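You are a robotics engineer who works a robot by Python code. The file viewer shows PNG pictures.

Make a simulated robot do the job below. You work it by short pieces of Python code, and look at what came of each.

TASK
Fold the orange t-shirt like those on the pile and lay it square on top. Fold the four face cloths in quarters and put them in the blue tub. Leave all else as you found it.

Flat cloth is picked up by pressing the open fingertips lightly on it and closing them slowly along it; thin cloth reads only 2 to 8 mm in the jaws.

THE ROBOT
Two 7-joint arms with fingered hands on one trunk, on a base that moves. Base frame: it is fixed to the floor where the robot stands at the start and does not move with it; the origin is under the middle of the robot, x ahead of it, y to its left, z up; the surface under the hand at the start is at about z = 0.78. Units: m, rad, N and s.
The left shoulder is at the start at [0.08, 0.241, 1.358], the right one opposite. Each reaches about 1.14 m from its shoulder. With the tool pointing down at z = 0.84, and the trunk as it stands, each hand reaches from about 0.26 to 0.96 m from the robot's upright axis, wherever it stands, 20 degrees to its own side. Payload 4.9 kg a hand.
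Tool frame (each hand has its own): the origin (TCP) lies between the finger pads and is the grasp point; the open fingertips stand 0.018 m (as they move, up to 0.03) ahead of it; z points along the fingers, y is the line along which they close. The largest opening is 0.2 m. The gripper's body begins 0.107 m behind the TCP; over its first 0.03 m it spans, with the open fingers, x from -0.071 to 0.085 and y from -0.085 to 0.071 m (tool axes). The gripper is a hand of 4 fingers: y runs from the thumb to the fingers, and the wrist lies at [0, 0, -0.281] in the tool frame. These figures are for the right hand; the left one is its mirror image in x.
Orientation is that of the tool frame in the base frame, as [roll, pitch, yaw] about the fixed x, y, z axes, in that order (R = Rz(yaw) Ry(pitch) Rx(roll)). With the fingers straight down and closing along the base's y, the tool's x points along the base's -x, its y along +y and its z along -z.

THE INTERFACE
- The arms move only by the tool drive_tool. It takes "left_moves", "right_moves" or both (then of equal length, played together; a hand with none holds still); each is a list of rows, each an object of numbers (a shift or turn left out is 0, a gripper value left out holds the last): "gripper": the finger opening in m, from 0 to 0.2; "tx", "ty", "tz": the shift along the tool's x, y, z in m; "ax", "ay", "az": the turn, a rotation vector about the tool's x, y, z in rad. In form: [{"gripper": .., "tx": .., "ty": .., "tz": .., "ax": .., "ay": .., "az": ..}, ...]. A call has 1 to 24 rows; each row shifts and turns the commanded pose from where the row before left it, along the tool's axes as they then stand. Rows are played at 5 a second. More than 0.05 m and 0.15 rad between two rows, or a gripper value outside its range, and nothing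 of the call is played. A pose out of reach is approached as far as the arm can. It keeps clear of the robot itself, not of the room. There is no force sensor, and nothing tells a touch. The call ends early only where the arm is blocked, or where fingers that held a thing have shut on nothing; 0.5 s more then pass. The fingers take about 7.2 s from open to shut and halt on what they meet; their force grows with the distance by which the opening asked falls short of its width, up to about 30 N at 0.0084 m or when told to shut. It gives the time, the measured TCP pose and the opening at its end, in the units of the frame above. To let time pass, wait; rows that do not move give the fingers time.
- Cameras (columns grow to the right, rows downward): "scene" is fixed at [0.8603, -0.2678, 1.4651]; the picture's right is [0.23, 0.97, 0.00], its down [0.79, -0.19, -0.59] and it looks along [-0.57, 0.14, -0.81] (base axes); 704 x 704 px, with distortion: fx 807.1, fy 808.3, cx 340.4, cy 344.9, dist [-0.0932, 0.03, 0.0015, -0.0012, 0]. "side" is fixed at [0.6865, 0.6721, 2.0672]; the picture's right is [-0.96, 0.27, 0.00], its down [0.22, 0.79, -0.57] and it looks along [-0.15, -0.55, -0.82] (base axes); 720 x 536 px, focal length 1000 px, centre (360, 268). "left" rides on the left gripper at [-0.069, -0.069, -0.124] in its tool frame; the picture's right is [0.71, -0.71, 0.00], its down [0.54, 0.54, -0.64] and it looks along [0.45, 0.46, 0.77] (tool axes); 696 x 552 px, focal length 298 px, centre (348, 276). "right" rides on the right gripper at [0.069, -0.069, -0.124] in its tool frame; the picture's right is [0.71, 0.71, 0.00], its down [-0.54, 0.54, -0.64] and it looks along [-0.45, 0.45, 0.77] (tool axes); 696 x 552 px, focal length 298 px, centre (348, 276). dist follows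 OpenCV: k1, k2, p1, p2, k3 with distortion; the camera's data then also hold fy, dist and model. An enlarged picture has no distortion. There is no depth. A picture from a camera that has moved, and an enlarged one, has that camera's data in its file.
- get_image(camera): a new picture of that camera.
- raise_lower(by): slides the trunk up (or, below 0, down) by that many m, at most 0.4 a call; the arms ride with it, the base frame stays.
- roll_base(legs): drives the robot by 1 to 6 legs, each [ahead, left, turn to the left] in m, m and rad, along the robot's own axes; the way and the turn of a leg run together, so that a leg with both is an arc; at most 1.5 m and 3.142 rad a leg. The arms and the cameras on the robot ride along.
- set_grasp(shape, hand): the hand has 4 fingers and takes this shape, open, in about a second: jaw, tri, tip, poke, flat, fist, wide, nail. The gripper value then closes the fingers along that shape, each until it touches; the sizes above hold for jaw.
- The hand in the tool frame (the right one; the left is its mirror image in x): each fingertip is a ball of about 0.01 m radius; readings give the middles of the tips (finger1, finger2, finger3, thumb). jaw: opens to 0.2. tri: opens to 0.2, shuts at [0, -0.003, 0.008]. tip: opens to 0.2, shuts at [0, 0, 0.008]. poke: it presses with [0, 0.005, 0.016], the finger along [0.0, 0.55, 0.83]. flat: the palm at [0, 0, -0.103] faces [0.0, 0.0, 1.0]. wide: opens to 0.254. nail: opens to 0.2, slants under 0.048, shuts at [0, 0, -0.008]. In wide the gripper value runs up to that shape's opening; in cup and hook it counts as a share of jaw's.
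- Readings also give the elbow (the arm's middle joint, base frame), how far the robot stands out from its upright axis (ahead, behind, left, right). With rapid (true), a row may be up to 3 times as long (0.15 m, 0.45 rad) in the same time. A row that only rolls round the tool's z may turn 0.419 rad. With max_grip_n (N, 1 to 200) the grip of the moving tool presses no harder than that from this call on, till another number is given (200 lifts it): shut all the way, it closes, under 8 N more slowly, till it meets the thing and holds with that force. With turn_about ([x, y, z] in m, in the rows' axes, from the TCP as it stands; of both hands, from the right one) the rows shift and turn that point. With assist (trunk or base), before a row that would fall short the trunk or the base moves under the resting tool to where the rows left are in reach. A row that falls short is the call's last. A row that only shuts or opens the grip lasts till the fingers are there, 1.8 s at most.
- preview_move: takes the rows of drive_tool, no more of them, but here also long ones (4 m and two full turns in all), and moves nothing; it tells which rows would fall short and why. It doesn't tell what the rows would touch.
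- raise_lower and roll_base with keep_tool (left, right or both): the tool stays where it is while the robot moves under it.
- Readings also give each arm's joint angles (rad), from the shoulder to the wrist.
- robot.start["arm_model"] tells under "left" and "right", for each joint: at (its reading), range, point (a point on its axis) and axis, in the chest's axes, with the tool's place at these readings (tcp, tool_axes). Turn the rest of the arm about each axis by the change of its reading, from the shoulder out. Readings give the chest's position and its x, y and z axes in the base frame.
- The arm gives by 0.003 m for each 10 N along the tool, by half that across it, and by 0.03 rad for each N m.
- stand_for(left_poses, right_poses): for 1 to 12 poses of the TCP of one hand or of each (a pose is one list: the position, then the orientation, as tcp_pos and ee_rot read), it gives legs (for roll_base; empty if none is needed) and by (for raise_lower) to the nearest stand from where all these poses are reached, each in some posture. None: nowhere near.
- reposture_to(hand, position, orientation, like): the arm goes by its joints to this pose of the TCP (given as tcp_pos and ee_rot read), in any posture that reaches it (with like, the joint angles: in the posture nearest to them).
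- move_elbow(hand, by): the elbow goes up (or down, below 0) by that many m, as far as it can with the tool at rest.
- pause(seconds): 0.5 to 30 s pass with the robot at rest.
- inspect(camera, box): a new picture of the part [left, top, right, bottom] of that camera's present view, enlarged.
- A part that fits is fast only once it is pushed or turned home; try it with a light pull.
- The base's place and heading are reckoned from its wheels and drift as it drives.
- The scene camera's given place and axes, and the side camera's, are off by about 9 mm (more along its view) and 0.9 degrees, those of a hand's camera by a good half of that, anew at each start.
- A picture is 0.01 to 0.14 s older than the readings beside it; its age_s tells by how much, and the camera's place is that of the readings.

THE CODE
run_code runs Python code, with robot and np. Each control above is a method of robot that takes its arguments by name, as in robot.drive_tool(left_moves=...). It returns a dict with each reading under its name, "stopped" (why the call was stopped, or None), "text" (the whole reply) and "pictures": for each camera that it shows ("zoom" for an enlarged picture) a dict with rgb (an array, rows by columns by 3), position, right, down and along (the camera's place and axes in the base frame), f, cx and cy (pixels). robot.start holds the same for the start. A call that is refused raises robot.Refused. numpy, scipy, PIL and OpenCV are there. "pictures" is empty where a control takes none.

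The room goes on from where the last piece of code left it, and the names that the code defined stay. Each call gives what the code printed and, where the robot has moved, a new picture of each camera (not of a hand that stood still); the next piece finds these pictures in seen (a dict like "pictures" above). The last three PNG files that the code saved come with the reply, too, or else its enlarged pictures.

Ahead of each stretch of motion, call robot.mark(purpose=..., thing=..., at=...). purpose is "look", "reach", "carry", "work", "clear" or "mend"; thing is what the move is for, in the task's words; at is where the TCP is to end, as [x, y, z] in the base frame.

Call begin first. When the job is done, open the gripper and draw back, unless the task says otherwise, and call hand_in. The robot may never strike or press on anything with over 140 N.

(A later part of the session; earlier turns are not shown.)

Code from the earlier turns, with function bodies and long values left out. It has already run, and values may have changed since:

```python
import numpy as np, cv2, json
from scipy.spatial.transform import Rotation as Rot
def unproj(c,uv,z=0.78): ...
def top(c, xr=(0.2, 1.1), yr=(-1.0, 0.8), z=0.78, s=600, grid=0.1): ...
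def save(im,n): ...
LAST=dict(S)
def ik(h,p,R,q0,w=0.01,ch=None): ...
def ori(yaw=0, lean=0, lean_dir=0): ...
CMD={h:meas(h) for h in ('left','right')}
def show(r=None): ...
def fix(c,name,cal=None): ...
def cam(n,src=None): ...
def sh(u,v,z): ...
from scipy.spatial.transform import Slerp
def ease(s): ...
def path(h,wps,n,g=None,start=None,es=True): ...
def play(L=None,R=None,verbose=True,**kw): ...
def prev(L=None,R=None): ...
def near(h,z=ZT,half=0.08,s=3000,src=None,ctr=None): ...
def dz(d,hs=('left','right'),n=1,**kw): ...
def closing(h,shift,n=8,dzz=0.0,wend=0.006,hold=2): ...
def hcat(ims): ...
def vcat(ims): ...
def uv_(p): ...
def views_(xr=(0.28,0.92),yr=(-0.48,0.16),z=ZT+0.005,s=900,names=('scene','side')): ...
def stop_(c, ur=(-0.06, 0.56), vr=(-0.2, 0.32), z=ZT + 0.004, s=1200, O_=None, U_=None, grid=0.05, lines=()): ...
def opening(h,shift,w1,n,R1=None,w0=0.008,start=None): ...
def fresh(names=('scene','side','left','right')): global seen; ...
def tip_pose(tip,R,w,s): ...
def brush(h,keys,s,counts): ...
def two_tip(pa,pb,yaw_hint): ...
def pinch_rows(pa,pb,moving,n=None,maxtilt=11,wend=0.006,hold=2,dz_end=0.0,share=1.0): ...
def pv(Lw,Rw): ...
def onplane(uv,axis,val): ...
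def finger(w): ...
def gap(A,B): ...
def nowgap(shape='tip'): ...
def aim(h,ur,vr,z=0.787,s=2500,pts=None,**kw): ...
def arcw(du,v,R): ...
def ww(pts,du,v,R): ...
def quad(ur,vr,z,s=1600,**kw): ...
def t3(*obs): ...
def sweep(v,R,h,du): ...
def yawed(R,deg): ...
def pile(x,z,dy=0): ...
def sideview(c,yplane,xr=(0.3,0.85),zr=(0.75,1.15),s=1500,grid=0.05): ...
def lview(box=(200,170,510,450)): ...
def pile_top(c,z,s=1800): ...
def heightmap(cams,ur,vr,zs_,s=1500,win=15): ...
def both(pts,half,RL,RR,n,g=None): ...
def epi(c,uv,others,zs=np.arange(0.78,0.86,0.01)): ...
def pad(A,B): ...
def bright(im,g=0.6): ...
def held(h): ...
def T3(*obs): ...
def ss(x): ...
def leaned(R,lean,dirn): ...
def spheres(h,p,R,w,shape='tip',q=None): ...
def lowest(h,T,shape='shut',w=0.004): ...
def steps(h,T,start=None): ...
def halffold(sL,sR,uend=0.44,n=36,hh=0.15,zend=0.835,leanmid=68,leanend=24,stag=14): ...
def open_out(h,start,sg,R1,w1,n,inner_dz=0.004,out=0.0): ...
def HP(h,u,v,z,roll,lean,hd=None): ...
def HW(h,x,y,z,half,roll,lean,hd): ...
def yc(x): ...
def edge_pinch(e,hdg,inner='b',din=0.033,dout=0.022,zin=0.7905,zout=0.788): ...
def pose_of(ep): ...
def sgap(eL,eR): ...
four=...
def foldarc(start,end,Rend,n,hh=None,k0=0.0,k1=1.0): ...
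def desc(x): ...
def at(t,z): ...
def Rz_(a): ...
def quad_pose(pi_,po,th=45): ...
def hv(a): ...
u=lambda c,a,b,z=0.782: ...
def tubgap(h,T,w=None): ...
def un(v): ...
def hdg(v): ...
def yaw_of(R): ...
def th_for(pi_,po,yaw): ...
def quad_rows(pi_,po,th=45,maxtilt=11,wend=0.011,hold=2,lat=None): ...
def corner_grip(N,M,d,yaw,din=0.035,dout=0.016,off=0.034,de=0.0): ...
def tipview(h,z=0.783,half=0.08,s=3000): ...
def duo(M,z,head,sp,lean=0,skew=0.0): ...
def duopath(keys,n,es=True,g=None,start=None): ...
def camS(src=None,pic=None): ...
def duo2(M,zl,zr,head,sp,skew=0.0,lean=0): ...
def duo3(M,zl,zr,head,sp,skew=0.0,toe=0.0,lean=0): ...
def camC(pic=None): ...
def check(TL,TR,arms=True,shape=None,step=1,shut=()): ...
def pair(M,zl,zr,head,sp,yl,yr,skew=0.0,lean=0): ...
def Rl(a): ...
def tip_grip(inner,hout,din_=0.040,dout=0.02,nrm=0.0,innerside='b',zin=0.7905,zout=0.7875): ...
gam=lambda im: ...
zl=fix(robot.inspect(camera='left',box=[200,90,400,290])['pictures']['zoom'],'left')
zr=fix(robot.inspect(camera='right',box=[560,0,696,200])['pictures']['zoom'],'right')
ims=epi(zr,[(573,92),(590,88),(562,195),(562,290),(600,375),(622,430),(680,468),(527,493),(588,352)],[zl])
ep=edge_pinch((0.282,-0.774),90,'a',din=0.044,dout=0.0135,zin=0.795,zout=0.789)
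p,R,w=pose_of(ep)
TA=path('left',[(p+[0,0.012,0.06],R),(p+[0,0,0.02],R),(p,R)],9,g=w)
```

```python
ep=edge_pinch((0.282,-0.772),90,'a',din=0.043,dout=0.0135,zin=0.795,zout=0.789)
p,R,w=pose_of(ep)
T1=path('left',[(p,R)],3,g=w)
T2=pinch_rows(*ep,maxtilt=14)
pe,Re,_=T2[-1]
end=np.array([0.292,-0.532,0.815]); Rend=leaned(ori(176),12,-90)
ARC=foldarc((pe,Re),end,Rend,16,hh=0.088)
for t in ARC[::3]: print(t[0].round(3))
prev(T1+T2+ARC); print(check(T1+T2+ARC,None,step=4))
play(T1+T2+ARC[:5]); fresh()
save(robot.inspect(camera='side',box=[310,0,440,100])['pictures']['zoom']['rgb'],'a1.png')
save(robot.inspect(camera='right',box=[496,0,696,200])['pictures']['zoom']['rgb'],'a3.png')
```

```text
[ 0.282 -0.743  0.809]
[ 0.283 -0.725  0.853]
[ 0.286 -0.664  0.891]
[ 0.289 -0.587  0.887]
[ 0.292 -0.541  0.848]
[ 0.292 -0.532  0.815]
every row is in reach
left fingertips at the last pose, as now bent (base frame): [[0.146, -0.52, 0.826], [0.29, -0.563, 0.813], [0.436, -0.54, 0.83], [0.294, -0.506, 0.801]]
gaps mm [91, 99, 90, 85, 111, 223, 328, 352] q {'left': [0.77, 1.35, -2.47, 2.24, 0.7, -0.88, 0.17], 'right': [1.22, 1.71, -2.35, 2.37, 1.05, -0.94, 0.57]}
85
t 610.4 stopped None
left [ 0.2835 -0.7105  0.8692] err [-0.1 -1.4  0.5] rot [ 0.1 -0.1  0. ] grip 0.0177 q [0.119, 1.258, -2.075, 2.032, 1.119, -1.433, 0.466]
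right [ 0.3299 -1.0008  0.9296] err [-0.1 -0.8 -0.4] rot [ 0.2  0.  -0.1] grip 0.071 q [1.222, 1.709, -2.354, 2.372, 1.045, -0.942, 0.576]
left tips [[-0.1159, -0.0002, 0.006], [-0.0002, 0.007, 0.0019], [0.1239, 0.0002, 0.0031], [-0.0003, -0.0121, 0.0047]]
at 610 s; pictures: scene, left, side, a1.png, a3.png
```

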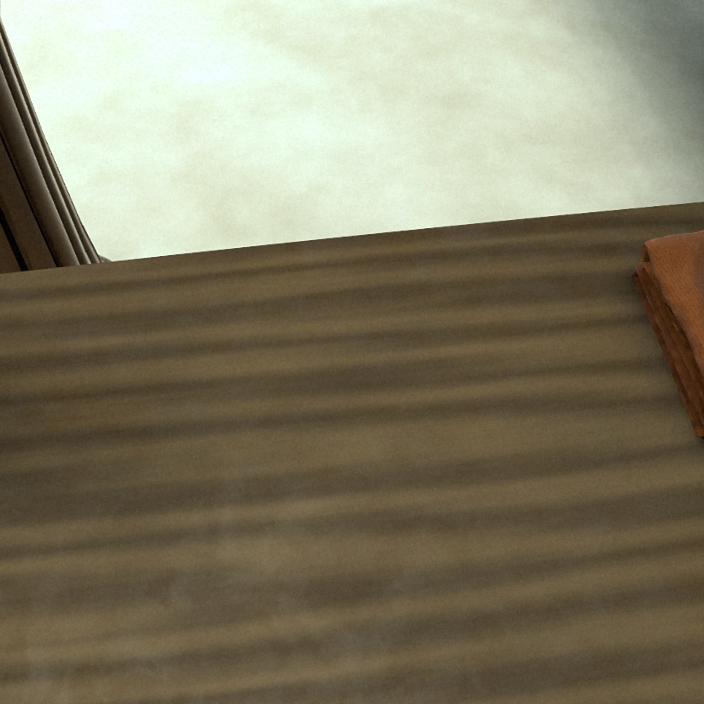

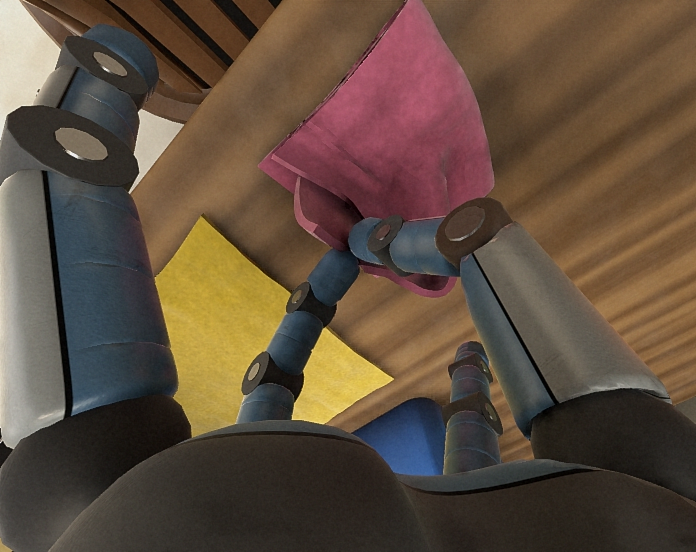

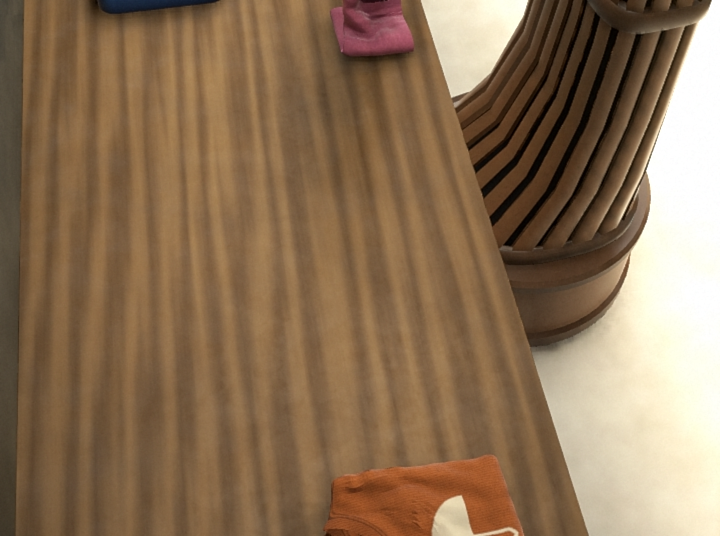

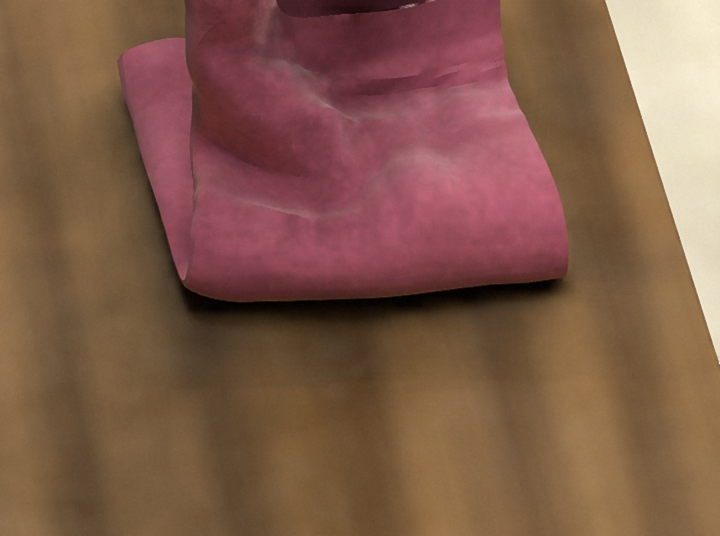

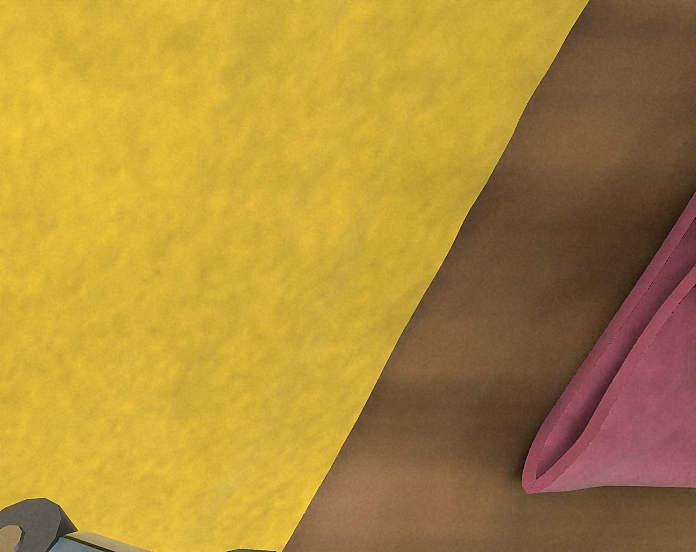

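```python
R0=CMD['left'][1]; Q=Slerp([0,1],Rot.from_matrix([R0,Rend]))
wp=[([0.285,-0.675,0.91],Q(0.25).as_matrix()),([0.287,-0.625,0.928],Q(0.5).as_matrix()),([0.289,-0.575,0.912],Q(0.7).as_matrix())]
T=path('left',wp,8); prev(T); play(T); fresh()
save(robot.inspect(camera='side',box=[310,0,440,100])['pictures']['zoom']['rgb'],'a1.png')
save(robot.inspect(camera='right',box=[496,0,696,200])['pictures']['zoom']['rgb'],'a3.png')
```

```text
every row is in reach
left fingertips at the last pose, as now bent (base frame): [[0.173, -0.571, 0.905], [0.289, -0.584, 0.911], [0.413, -0.583, 0.91], [0.29, -0.565, 0.906]]
t 612.5 stopped None
left [ 0.289  -0.576   0.9124] err [ 0.  -1.   0.4] rot [0.3 0.2 0.1] grip 0.0174 q [0.639, 1.4, -2.241, 2.389, 0.906, -1.183, 0.293]
right [ 0.33   -1.0001  0.9303] err [ 0.  -0.1  0.3] rot [ 0.2  0.  -0.1] grip 0.071 q [1.222, 1.707, -2.354, 2.37, 1.045, -0.942, 0.576]
left tips [[-0.1159, -0.0002, 0.006], [-0.0002, 0.007, 0.0019], [0.1239, 0.0002, 0.0031], [-0.0001, -0.0122, 0.0038]]
at 613 s; pictures: scene, left, side, a1.png, a3.png
```

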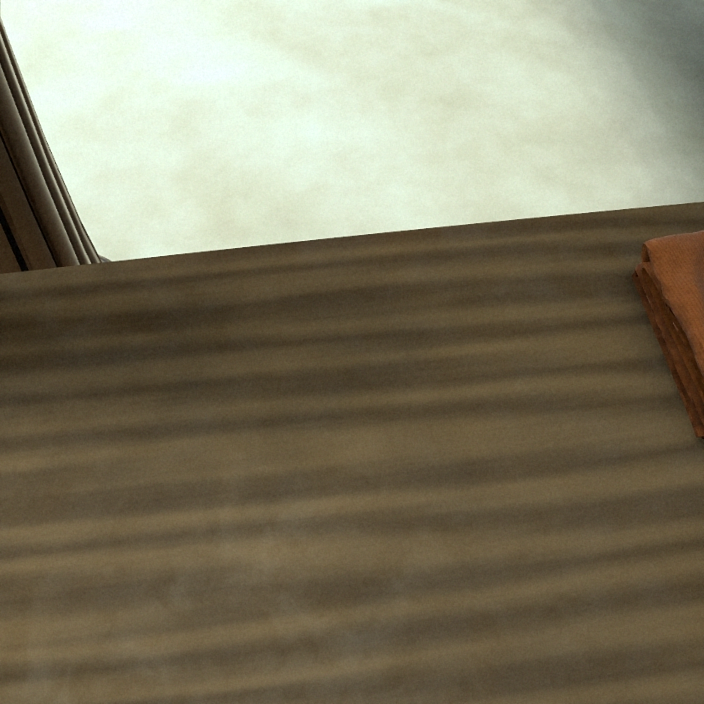

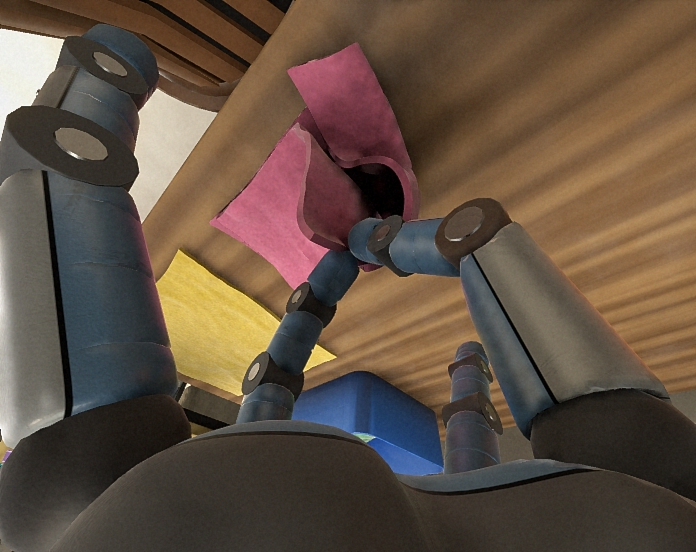

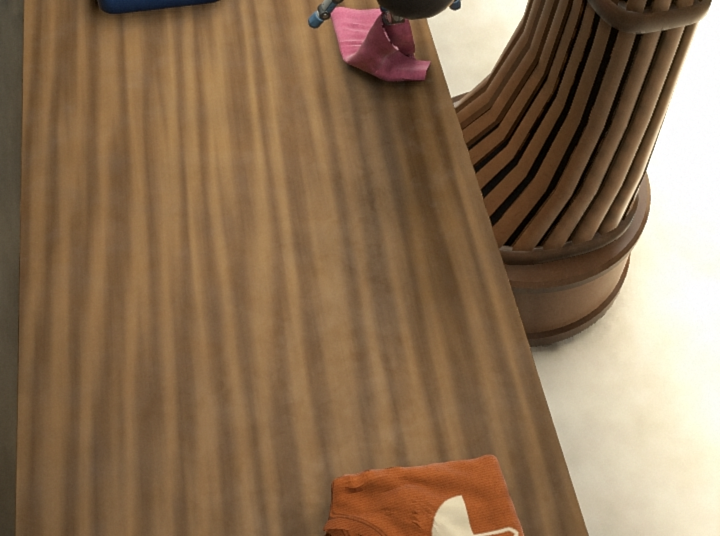

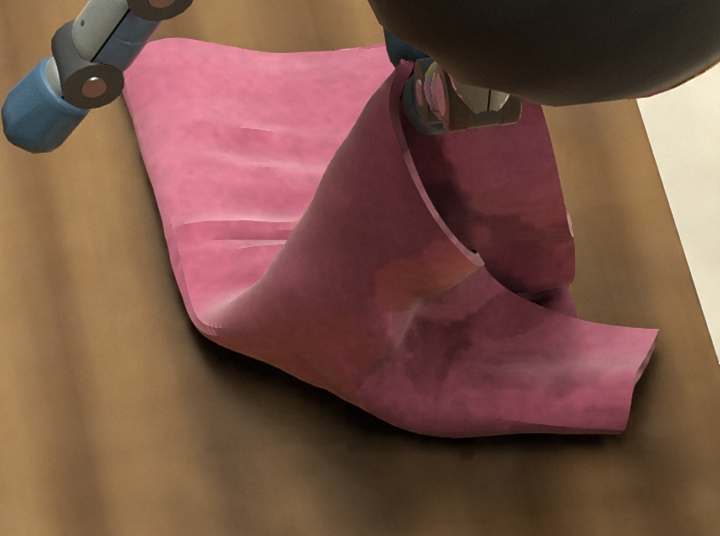

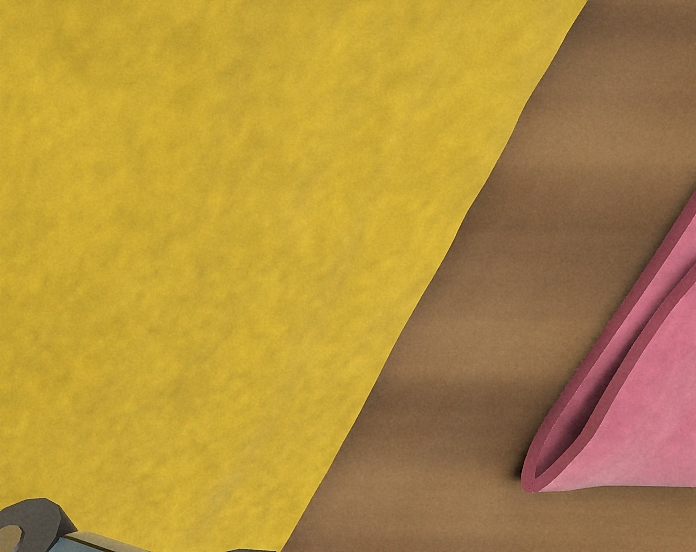

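```python
R1=leaned(ori(176),10,-90)
wp=[([0.297,-0.535,0.89],R1),([0.303,-0.505,0.857],R1)]
T=path('left',wp,6); prev(T); play(T); fresh()
save(robot.inspect(camera='side',box=[310,0,460,130])['pictures']['zoom']['rgb'],'a1.png')
save(robot.inspect(camera='left',box=[180,20,460,300])['pictures']['zoom']['rgb'],'a2.png')
```

```text
every row is in reach
left fingertips at the last pose, as now bent (base frame): [[0.187, -0.499, 0.85], [0.302, -0.514, 0.856], [0.427, -0.515, 0.855], [0.304, -0.495, 0.851]]
t 614.2 stopped None
left [ 0.3028 -0.5054  0.8573] err [-0.2 -0.4  0.3] rot [-0.   0.  -0.1] grip 0.0174 q [0.838, 1.431, -2.414, 2.321, 0.791, -0.937, 0.101]
right [ 0.3297 -0.9997  0.9301] err [-0.3  0.3  0.1] rot [ 0.2  0.  -0.1] grip 0.071 q [1.222, 1.71, -2.353, 2.374, 1.049, -0.942, 0.576]
left tips [[-0.1159, -0.0002, 0.006], [0.0005, 0.0083, 0.0024], [0.1239, 0.0002, 0.0031], [-0.0001, -0.0105, 0.0038]]
at 614 s; pictures: scene, left, side, a1.png, a2.png
```

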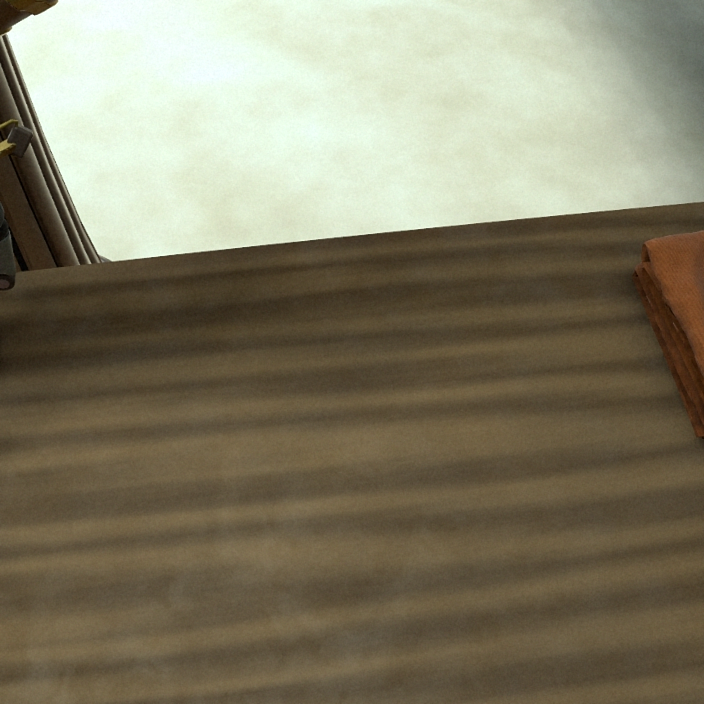

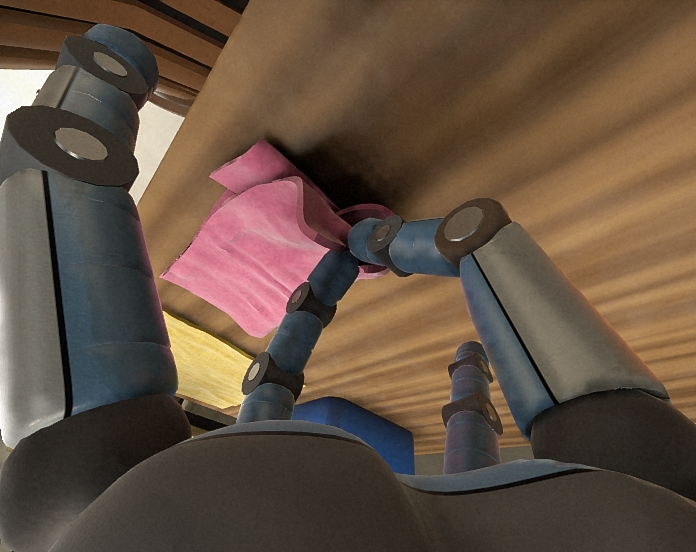

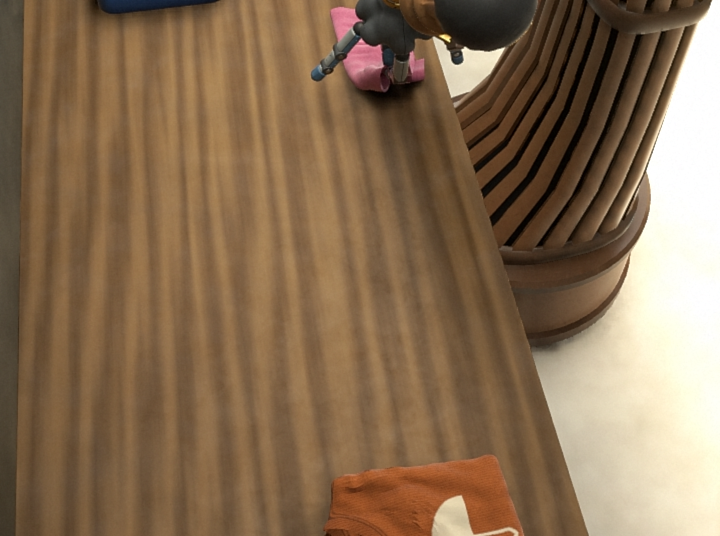

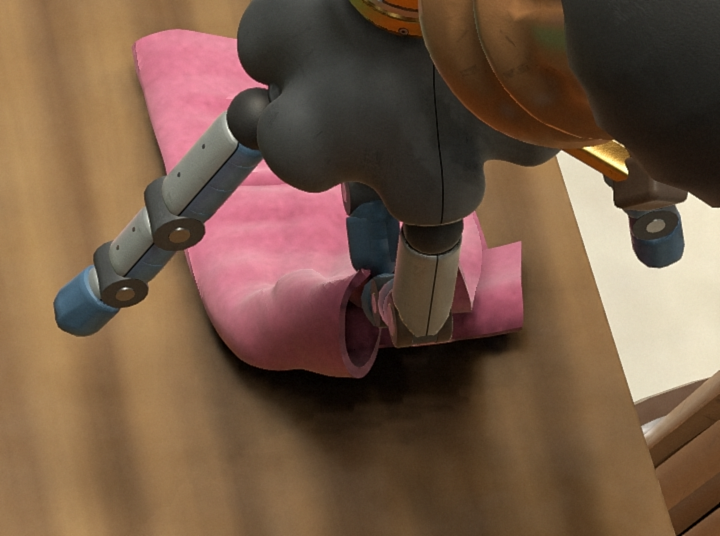

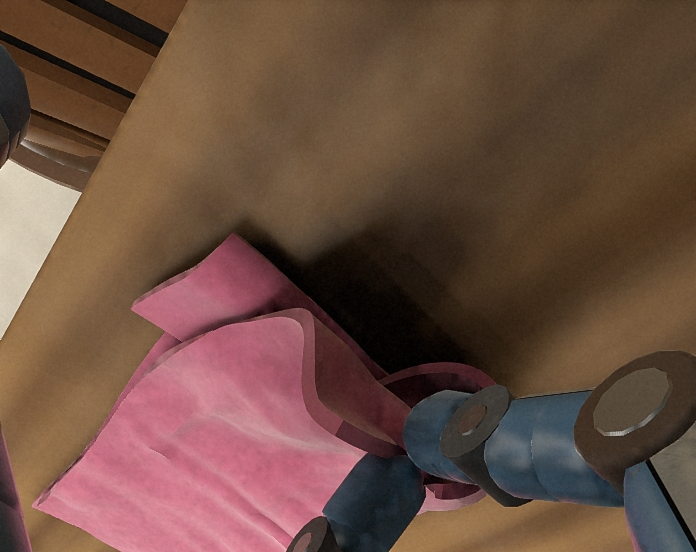

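```python
R2=leaned(R1,14,180)
T=path('left',[([0.345,-0.478,0.845],R2)],6); prev(T); print(lowest('left',T)); play(T); fresh()
save(robot.inspect(camera='side',box=[310,0,460,130])['pictures']['zoom']['rgb'],'a1.png')
save(robot.inspect(camera='left',box=[150,60,430,340])['pictures']['zoom']['rgb'],'a2.png')
```

```text
every row is in reach
left fingertips at the last pose, as now bent (base frame): [[0.231, -0.472, 0.866], [0.345, -0.487, 0.844], [0.464, -0.488, 0.813], [0.344, -0.469, 0.839]]
[0.835, 0.828, 0.819, 0.81, 0.802, 0.798]
t 615.9 stopped None
left [ 0.3453 -0.4782  0.8453] err [ 0.3 -0.2  0.3] rot [-0.1  0.1 -0.1] grip 0.0174 q [0.834, 1.447, -2.323, 2.065, 1.377, -0.885, -0.389]
right [ 0.3299 -0.9998  0.9301] err [-0.1  0.2  0.1] rot [ 0.2  0.  -0.1] grip 0.071 q [1.222, 1.709, -2.354, 2.372, 1.045, -0.942, 0.576]
left tips [[-0.1159, -0.0002, 0.006], [-0.0006, 0.0077, 0.0019], [0.1239, 0.0002, 0.0031], [-0.0001, -0.0105, 0.0038]]
at 616 s; pictures: scene, left, side, a1.png, a2.png
```

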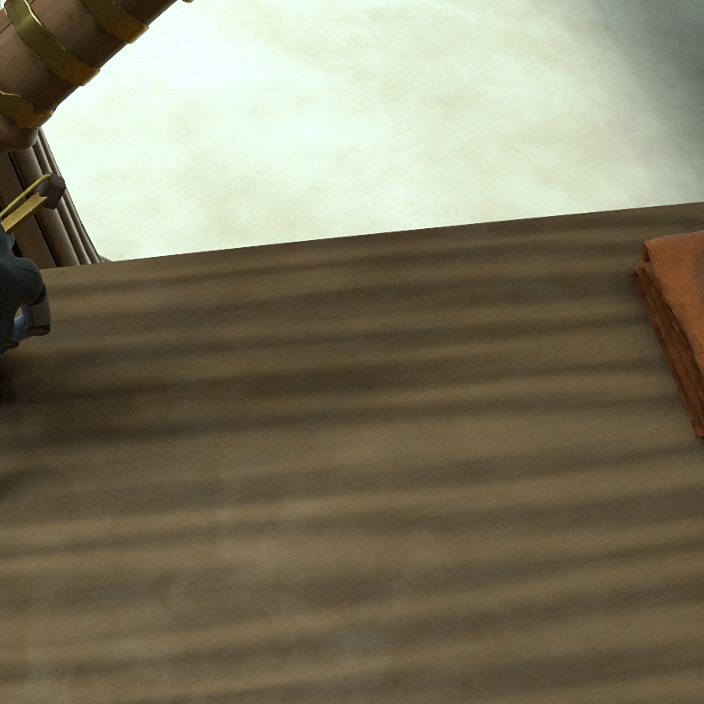

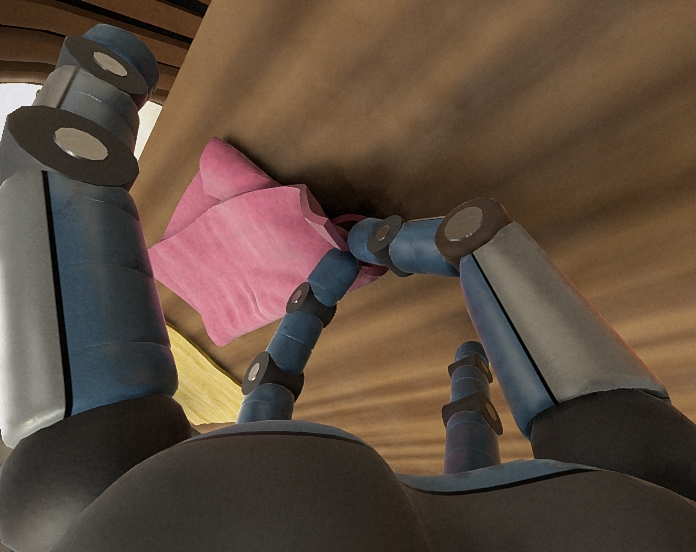

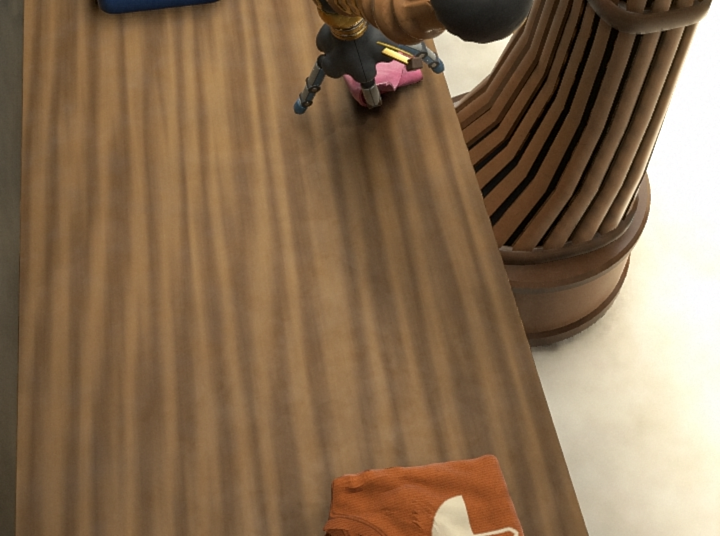

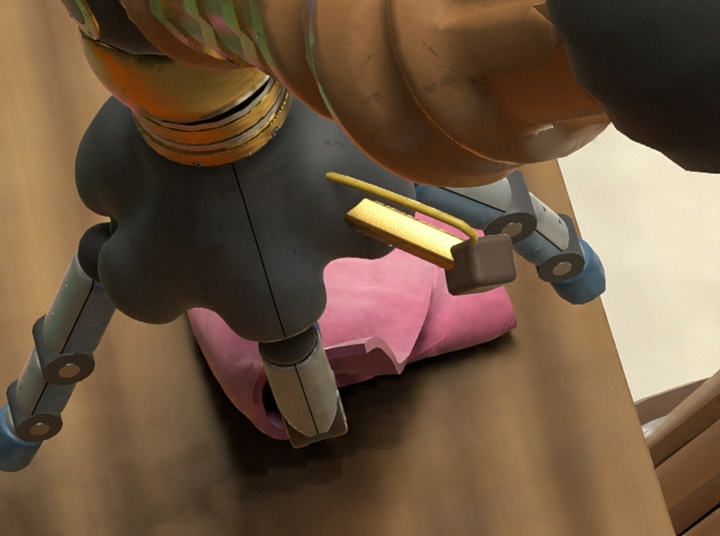

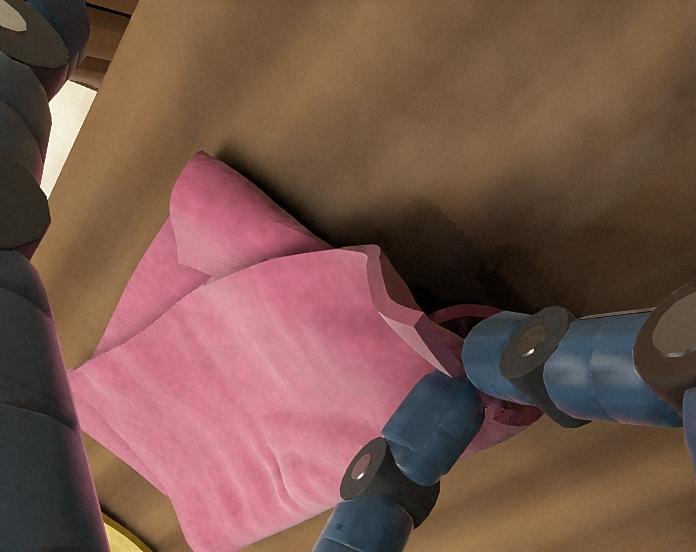

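```python
xr=(0.18,0.42); yr=(-0.76,-0.43)
a=top(cam('left'),xr,yr,0.79,1900,0.05); b=top(camS(),xr,yr,0.79,1900,0.05)
save(hcat([a,b]),'a1.png')
zl=fix(robot.inspect(camera='left',box=[150,60,430,340])['pictures']['zoom'],'left')
zs=camS(pic=robot.inspect(camera='side',box=[310,0,460,130])['pictures']['zoom'])
T3((zl,(200,153)),(zs,(516,326)))
T3((zl,(378,247)),(zs,(401,373)))
for uv in ((178,262),(212,276),(172,215),(330,248),(95,357)): print(uv,[unproj(zl,np.array(uv,float),z_).round(3).tolist() for z_ in (0.785,0.795,0.805)])
save(seen['right']['rgb'],'a2.png')
```

```text
[ 0.2252 -0.5512  0.7555] uv [0.2252 0.5512] [array([9.1, 1.5]), array([ 5. , -6.1])]
[ 0.2996 -0.4963  0.7986] uv [0.2996 0.4963] [array([-0.5, -7. ]), array([-4.4, -2.6])]
(178, 262) [[0.245, -0.579, 0.785], [0.249, -0.569, 0.795], [0.253, -0.558, 0.805]]
(212, 276) [[0.259, -0.572, 0.785], [0.262, -0.562, 0.795], [0.265, -0.552, 0.805]]
(172, 215) [[0.235, -0.562, 0.785], [0.24, -0.553, 0.795], [0.244, -0.543, 0.805]]
(330, 248) [[0.288, -0.521, 0.785], [0.289, -0.514, 0.795], [0.291, -0.507, 0.805]]
(95, 357) [[0.233, -0.668, 0.785], [0.237, -0.653, 0.795], [0.242, -0.638, 0.805]]
at 616 s; pictures: a1.png, a2.png
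```

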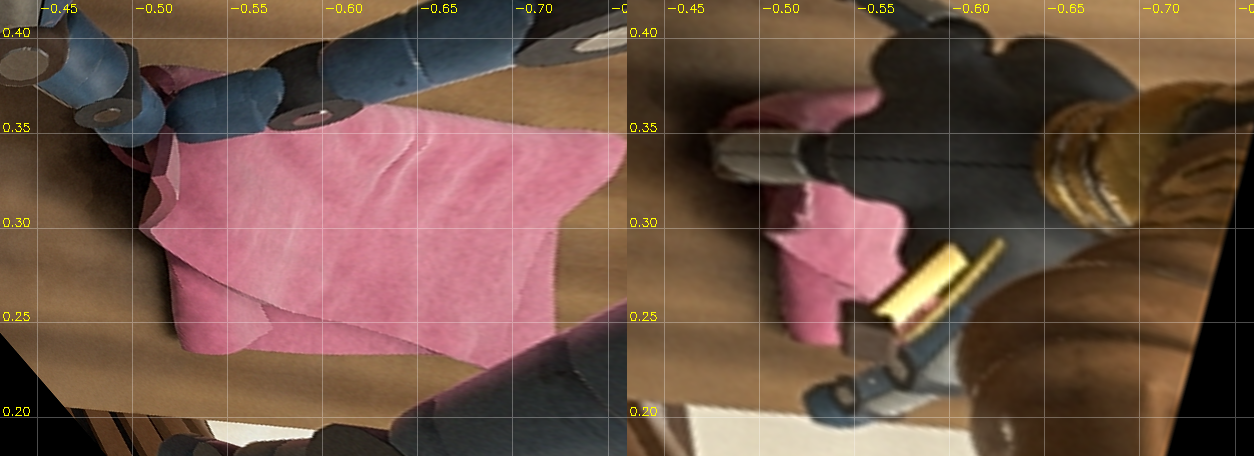

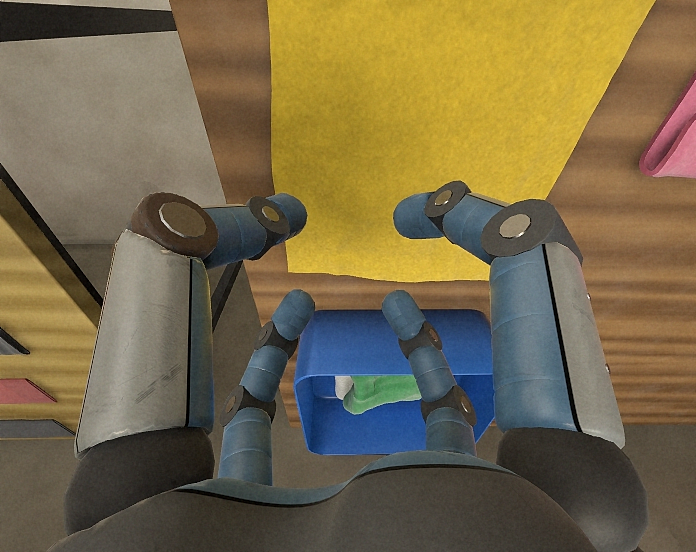

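```python
T=path('left',[([0.388,-0.478,0.845],R2)],5); prev(T); print(lowest('left',T)); play(T); fresh()
save(robot.inspect(camera='side',box=[290,0,440,130])['pictures']['zoom']['rgb'],'a1.png')
save(robot.inspect(camera='left',box=[150,80,430,360])['pictures']['zoom']['rgb'],'a2.png')
xr=(0.18,0.44); yr=(-0.76,-0.43)
save(hcat([top(cam('left'),xr,yr,0.79,1900,0.05),top(camS(),xr,yr,0.79,1900,0.05)]),'a3.png')
```

```text
every row is in reach
left fingertips at the last pose, as now bent (base frame): [[0.274, -0.472, 0.866], [0.387, -0.487, 0.844], [0.508, -0.488, 0.813], [0.387, -0.469, 0.839]]
[0.798, 0.798, 0.798, 0.798, 0.798]
t 617.2 stopped None
left [ 0.3878 -0.4779  0.8448] err [-0.2  0.1 -0.2] rot [-0.   0.1 -0. ] grip 0.0174 q [0.808, 1.442, -2.274, 1.967, 1.471, -0.909, -0.49]
right [ 0.3299 -0.9998  0.9301] err [-0.1  0.2  0.1] rot [ 0.2  0.  -0.1] grip 0.071 q [1.222, 1.709, -2.353, 2.372, 1.045, -0.942, 0.576]
left tips [[-0.1159, -0.0002, 0.006], [-0.0006, 0.0077, 0.0019], [0.1239, 0.0002, 0.0031], [-0.0001, -0.0105, 0.0038]]
at 617 s; pictures: scene, left, side, a1.png, a2.png, a3.png
```

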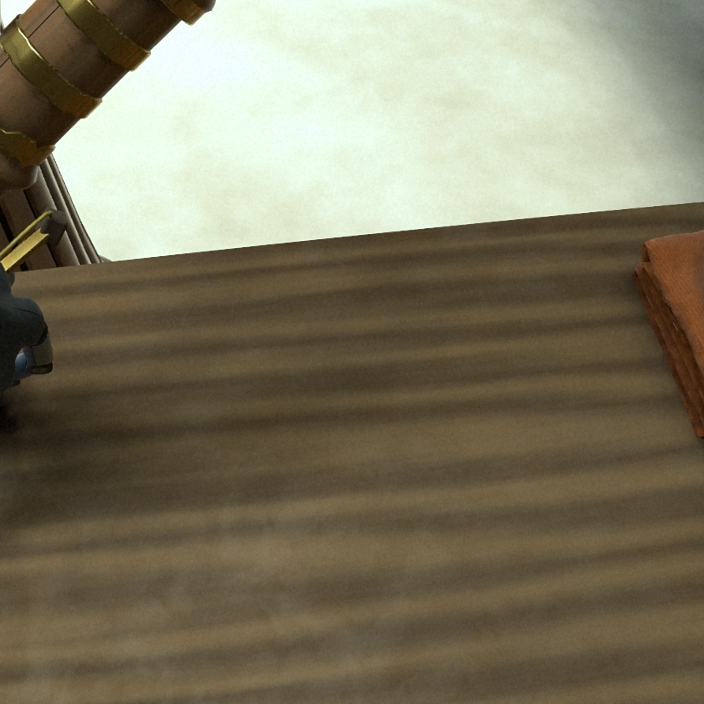

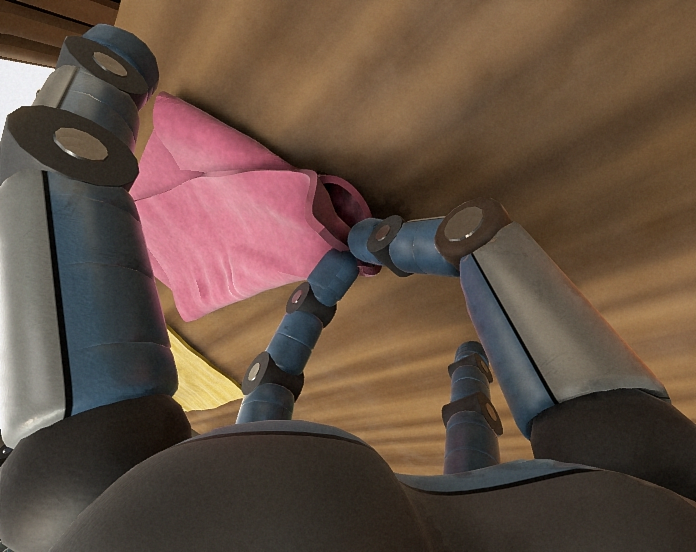

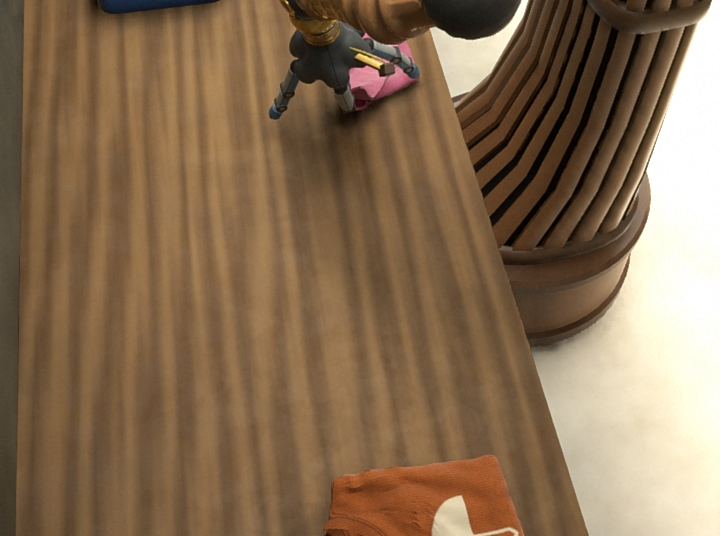

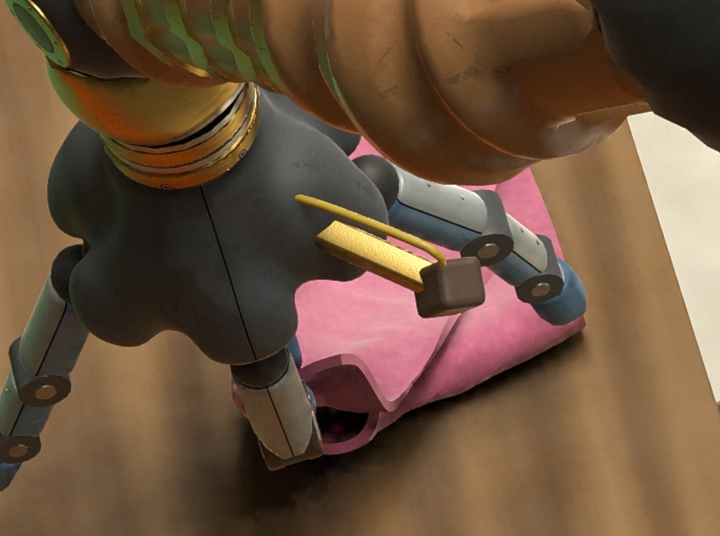

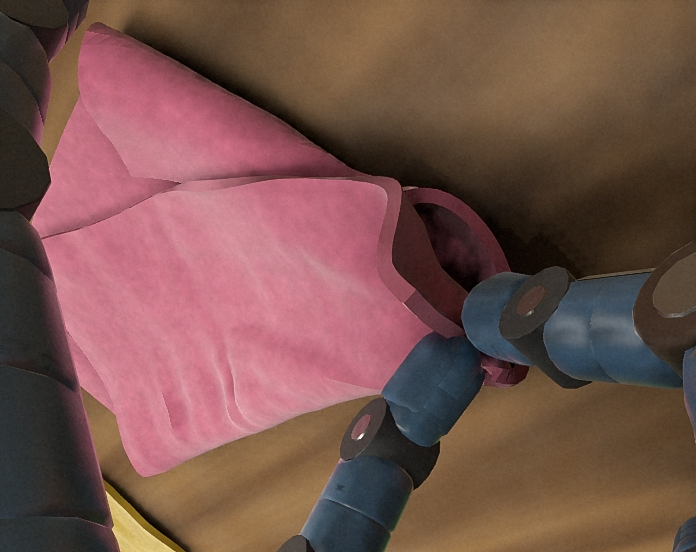

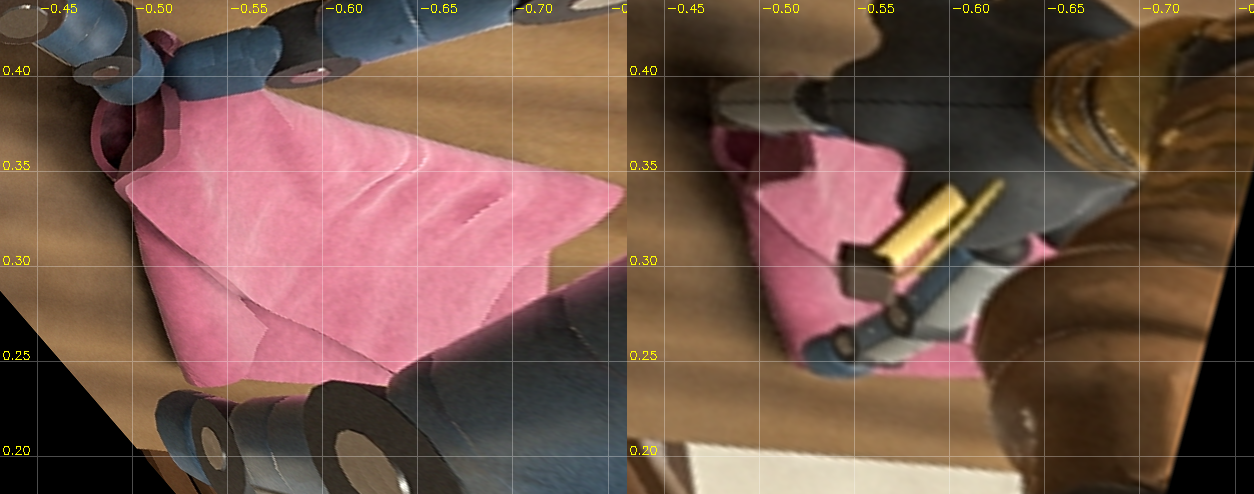

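```python
R3=leaned(R1,30,180)
T=path('left',[([0.397,-0.49,0.878],R3)],5); prev(T); print(lowest('left',T)); play(T); fresh()
save(robot.inspect(camera='side',box=[290,0,440,130])['pictures']['zoom']['rgb'],'a1.png')
xr=(0.18,0.44); yr=(-0.76,-0.43)
save(hcat([top(cam('left'),xr,yr,0.79,1900,0.05),top(camS(),xr,yr,0.79,1900,0.05)]),'a3.png')
```

```text
every row is in reach
left fingertips at the last pose, as now bent (base frame): [[0.293, -0.484, 0.929], [0.396, -0.499, 0.877], [0.503, -0.5, 0.814], [0.395, -0.481, 0.872]]
[0.797, 0.797, 0.798, 0.798, 0.798]
t 618.8 stopped None
left [ 0.397  -0.4904  0.8777] err [ 0.  -0.4 -0.3] rot [ 0.3  0.  -0.1] grip 0.0174 q [0.73, 1.412, -2.173, 1.765, 1.864, -1.147, -0.716]
right [ 0.3298 -0.9998  0.9301] err [-0.2  0.2  0.1] rot [ 0.2  0.  -0.1] grip 0.071 q [1.222, 1.709, -2.353, 2.374, 1.045, -0.942, 0.576]
left tips [[-0.1159, -0.0002, 0.006], [-0.0006, 0.0077, 0.0019], [0.1239, 0.0002, 0.0031], [-0.0001, -0.0105, 0.0038]]
at 619 s; pictures: scene, left, side, a1.png, a3.png
```

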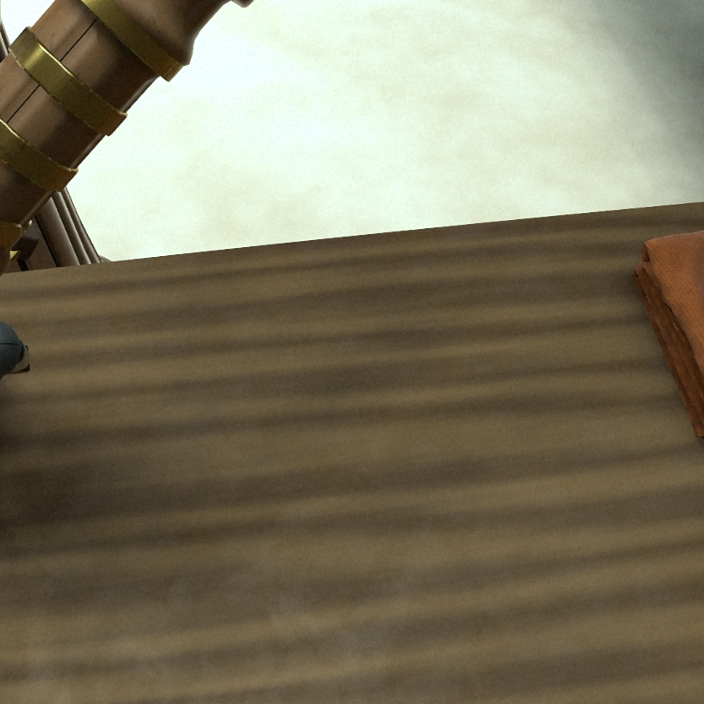

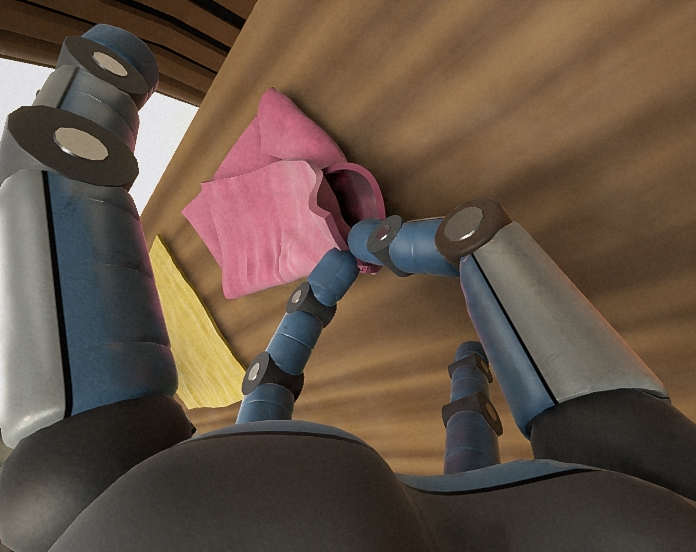

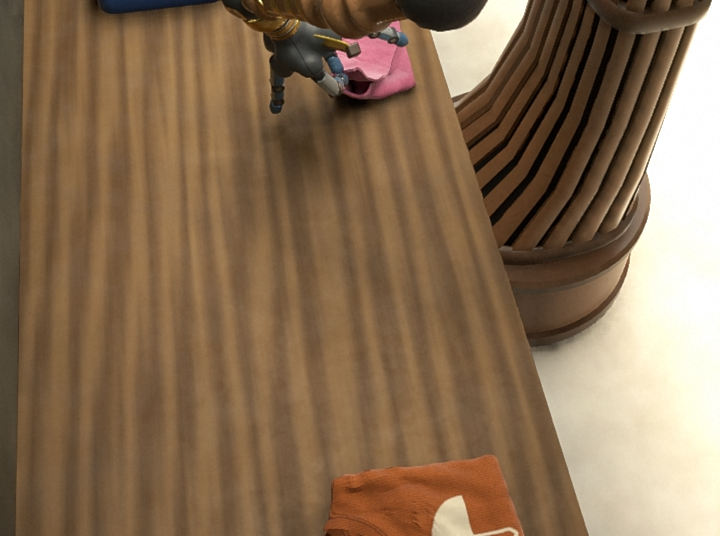

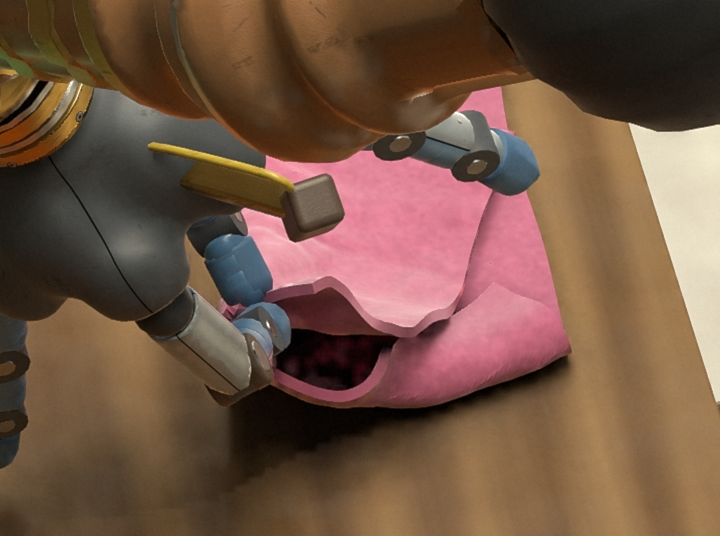

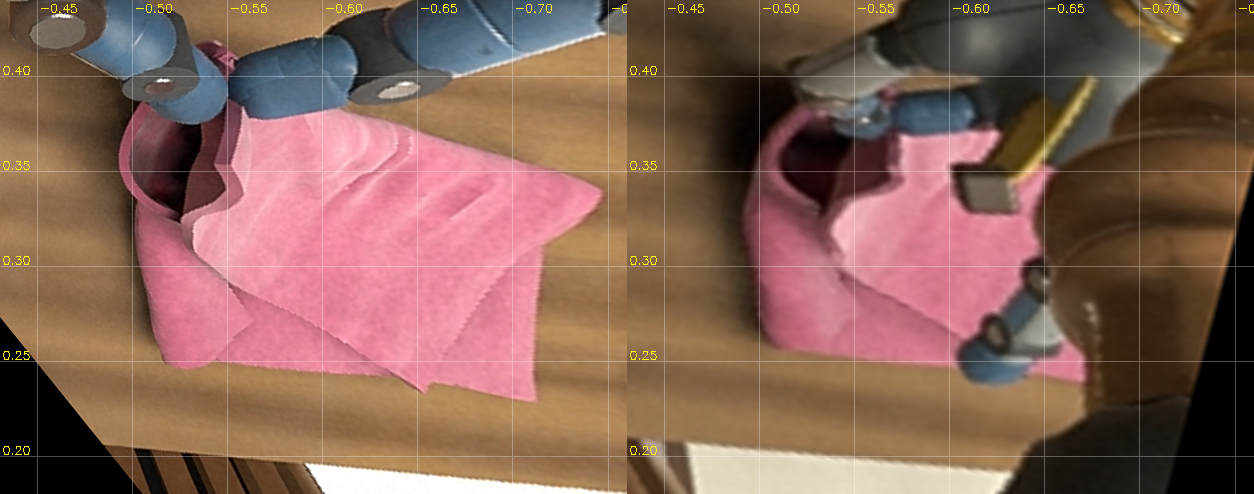

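```python
zl=fix(robot.inspect(camera='left',box=[160,60,400,300])['pictures']['zoom'],'left')
zs=camS(pic=robot.inspect(camera='side',box=[330,20,430,110])['pictures']['zoom'])
save(zl['rgb'],'a1.png'); save(zs['rgb'],'a2.png')
qL=np.array(LAST['left_joint angles']); SL=spheres('left',*CMD['left'],0.004,'shut',qL)
res=[]
for yaw in (-90,-70,-50,-30,-10):
  for lean in (20,30,40):
    for ld in (45,65,90):
        R=ori(yaw,lean,ld); q=np.array(LAST['right_joint angles']); gs=[]
        for P in ([0.25,-0.585,0.80],[0.247,-0.485,0.80]):
            for _ in range(2): q,e1,e2=ik('right',np.array(P),R,q)
            S_=spheres('right',np.array(P),R,0.012,'jaw',q); gs.append(round(gap(SL,S_)[0]*1000))
        dc=(np.linalg.norm(S_[:,:3]-[0.325,-0.515,0.86],axis=1)-S_[:,3]).min()
        res.append((gs[1],gs[0],yaw,lean,ld,round(e1,4),round(dc*1000),q.round(1).tolist()))
for r in sorted(res,reverse=True)[:16]: print(r)
```

```text
(39, 96, -90, 40, 45, np.float64(0.0), 36, [0.4, 0.8, -2.4, 2.1, -0.2, -1.3, 2.2])
(38, 90, -10, 40, 45, np.float64(0.0), 36, [0.4, 0.8, -2.4, 2.1, -0.2, -1.3, 0.8])
(38, 87, -30, 40, 45, np.float64(0.0), 46, [0.4, 0.8, -2.4, 2.1, -0.2, -1.3, 1.2])
(32, 105, -70, 40, 45, np.float64(0.0), 46, [0.4, 0.8, -2.4, 2.1, -0.2, -1.3, 1.9])
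(32, 90, -10, 40, 65, np.float64(0.0), 28, [0.7, 0.8, -2.4, 2.1, -0.0, -1.0, 0.6])
(31, 107, -70, 40, 65, np.float64(0.0), 31, [0.7, 0.8, -2.4, 2.1, -0.0, -1.0, 1.7])
(30, 94, -90, 40, 65, np.float64(0.0), 25, [0.7, 0.8, -2.4, 2.1, -0.0, -1.0, 2.0])
(30, 91, -50, 40, 45, np.float64(0.0), 62, [0.4, 0.8, -2.4, 2.1, -0.2, -1.3, 1.5])
(27, 89, -30, 40, 65, np.float64(0.0), 42, [0.7, 0.8, -2.4, 2.1, -0.0, -1.0, 1.0])
(25, 97, -50, 40, 65, np.float64(0.0), 47, [0.7, 0.8, -2.4, 2.1, -0.0, -1.0, 1.3])
(18, 101, -50, 40, 90, np.float64(0.0), 28, [1.0, 0.6, -2.3, 2.0, 0.6, -0.9, 0.7])
(18, 99, -70, 40, 90, np.float64(0.0), 13, [1.1, 0.6, -2.4, 2.0, 0.6, -0.9, 0.9])
(18, 89, -90, 40, 90, np.float64(0.0), 14, [1.2, 0.5, -2.4, 2.0, 0.6, -1.0, 1.2])
(18, 87, -10, 40, 90, np.float64(0.0), 21, [0.7, 0.8, -2.3, 2.0, 0.5, -0.7, 0.3])
(17, 86, -90, 30, 45, np.float64(0.0), 30, [1.0, 0.4, -2.4, 2.1, -0.1, -1.4, 1.6])
(16, 90, -30, 40, 90, np.float64(0.0), 40, [0.9, 0.7, -2.3, 2.0, 0.5, -0.8, 0.5])
at 619 s; pictures: a1.png, a2.png
```

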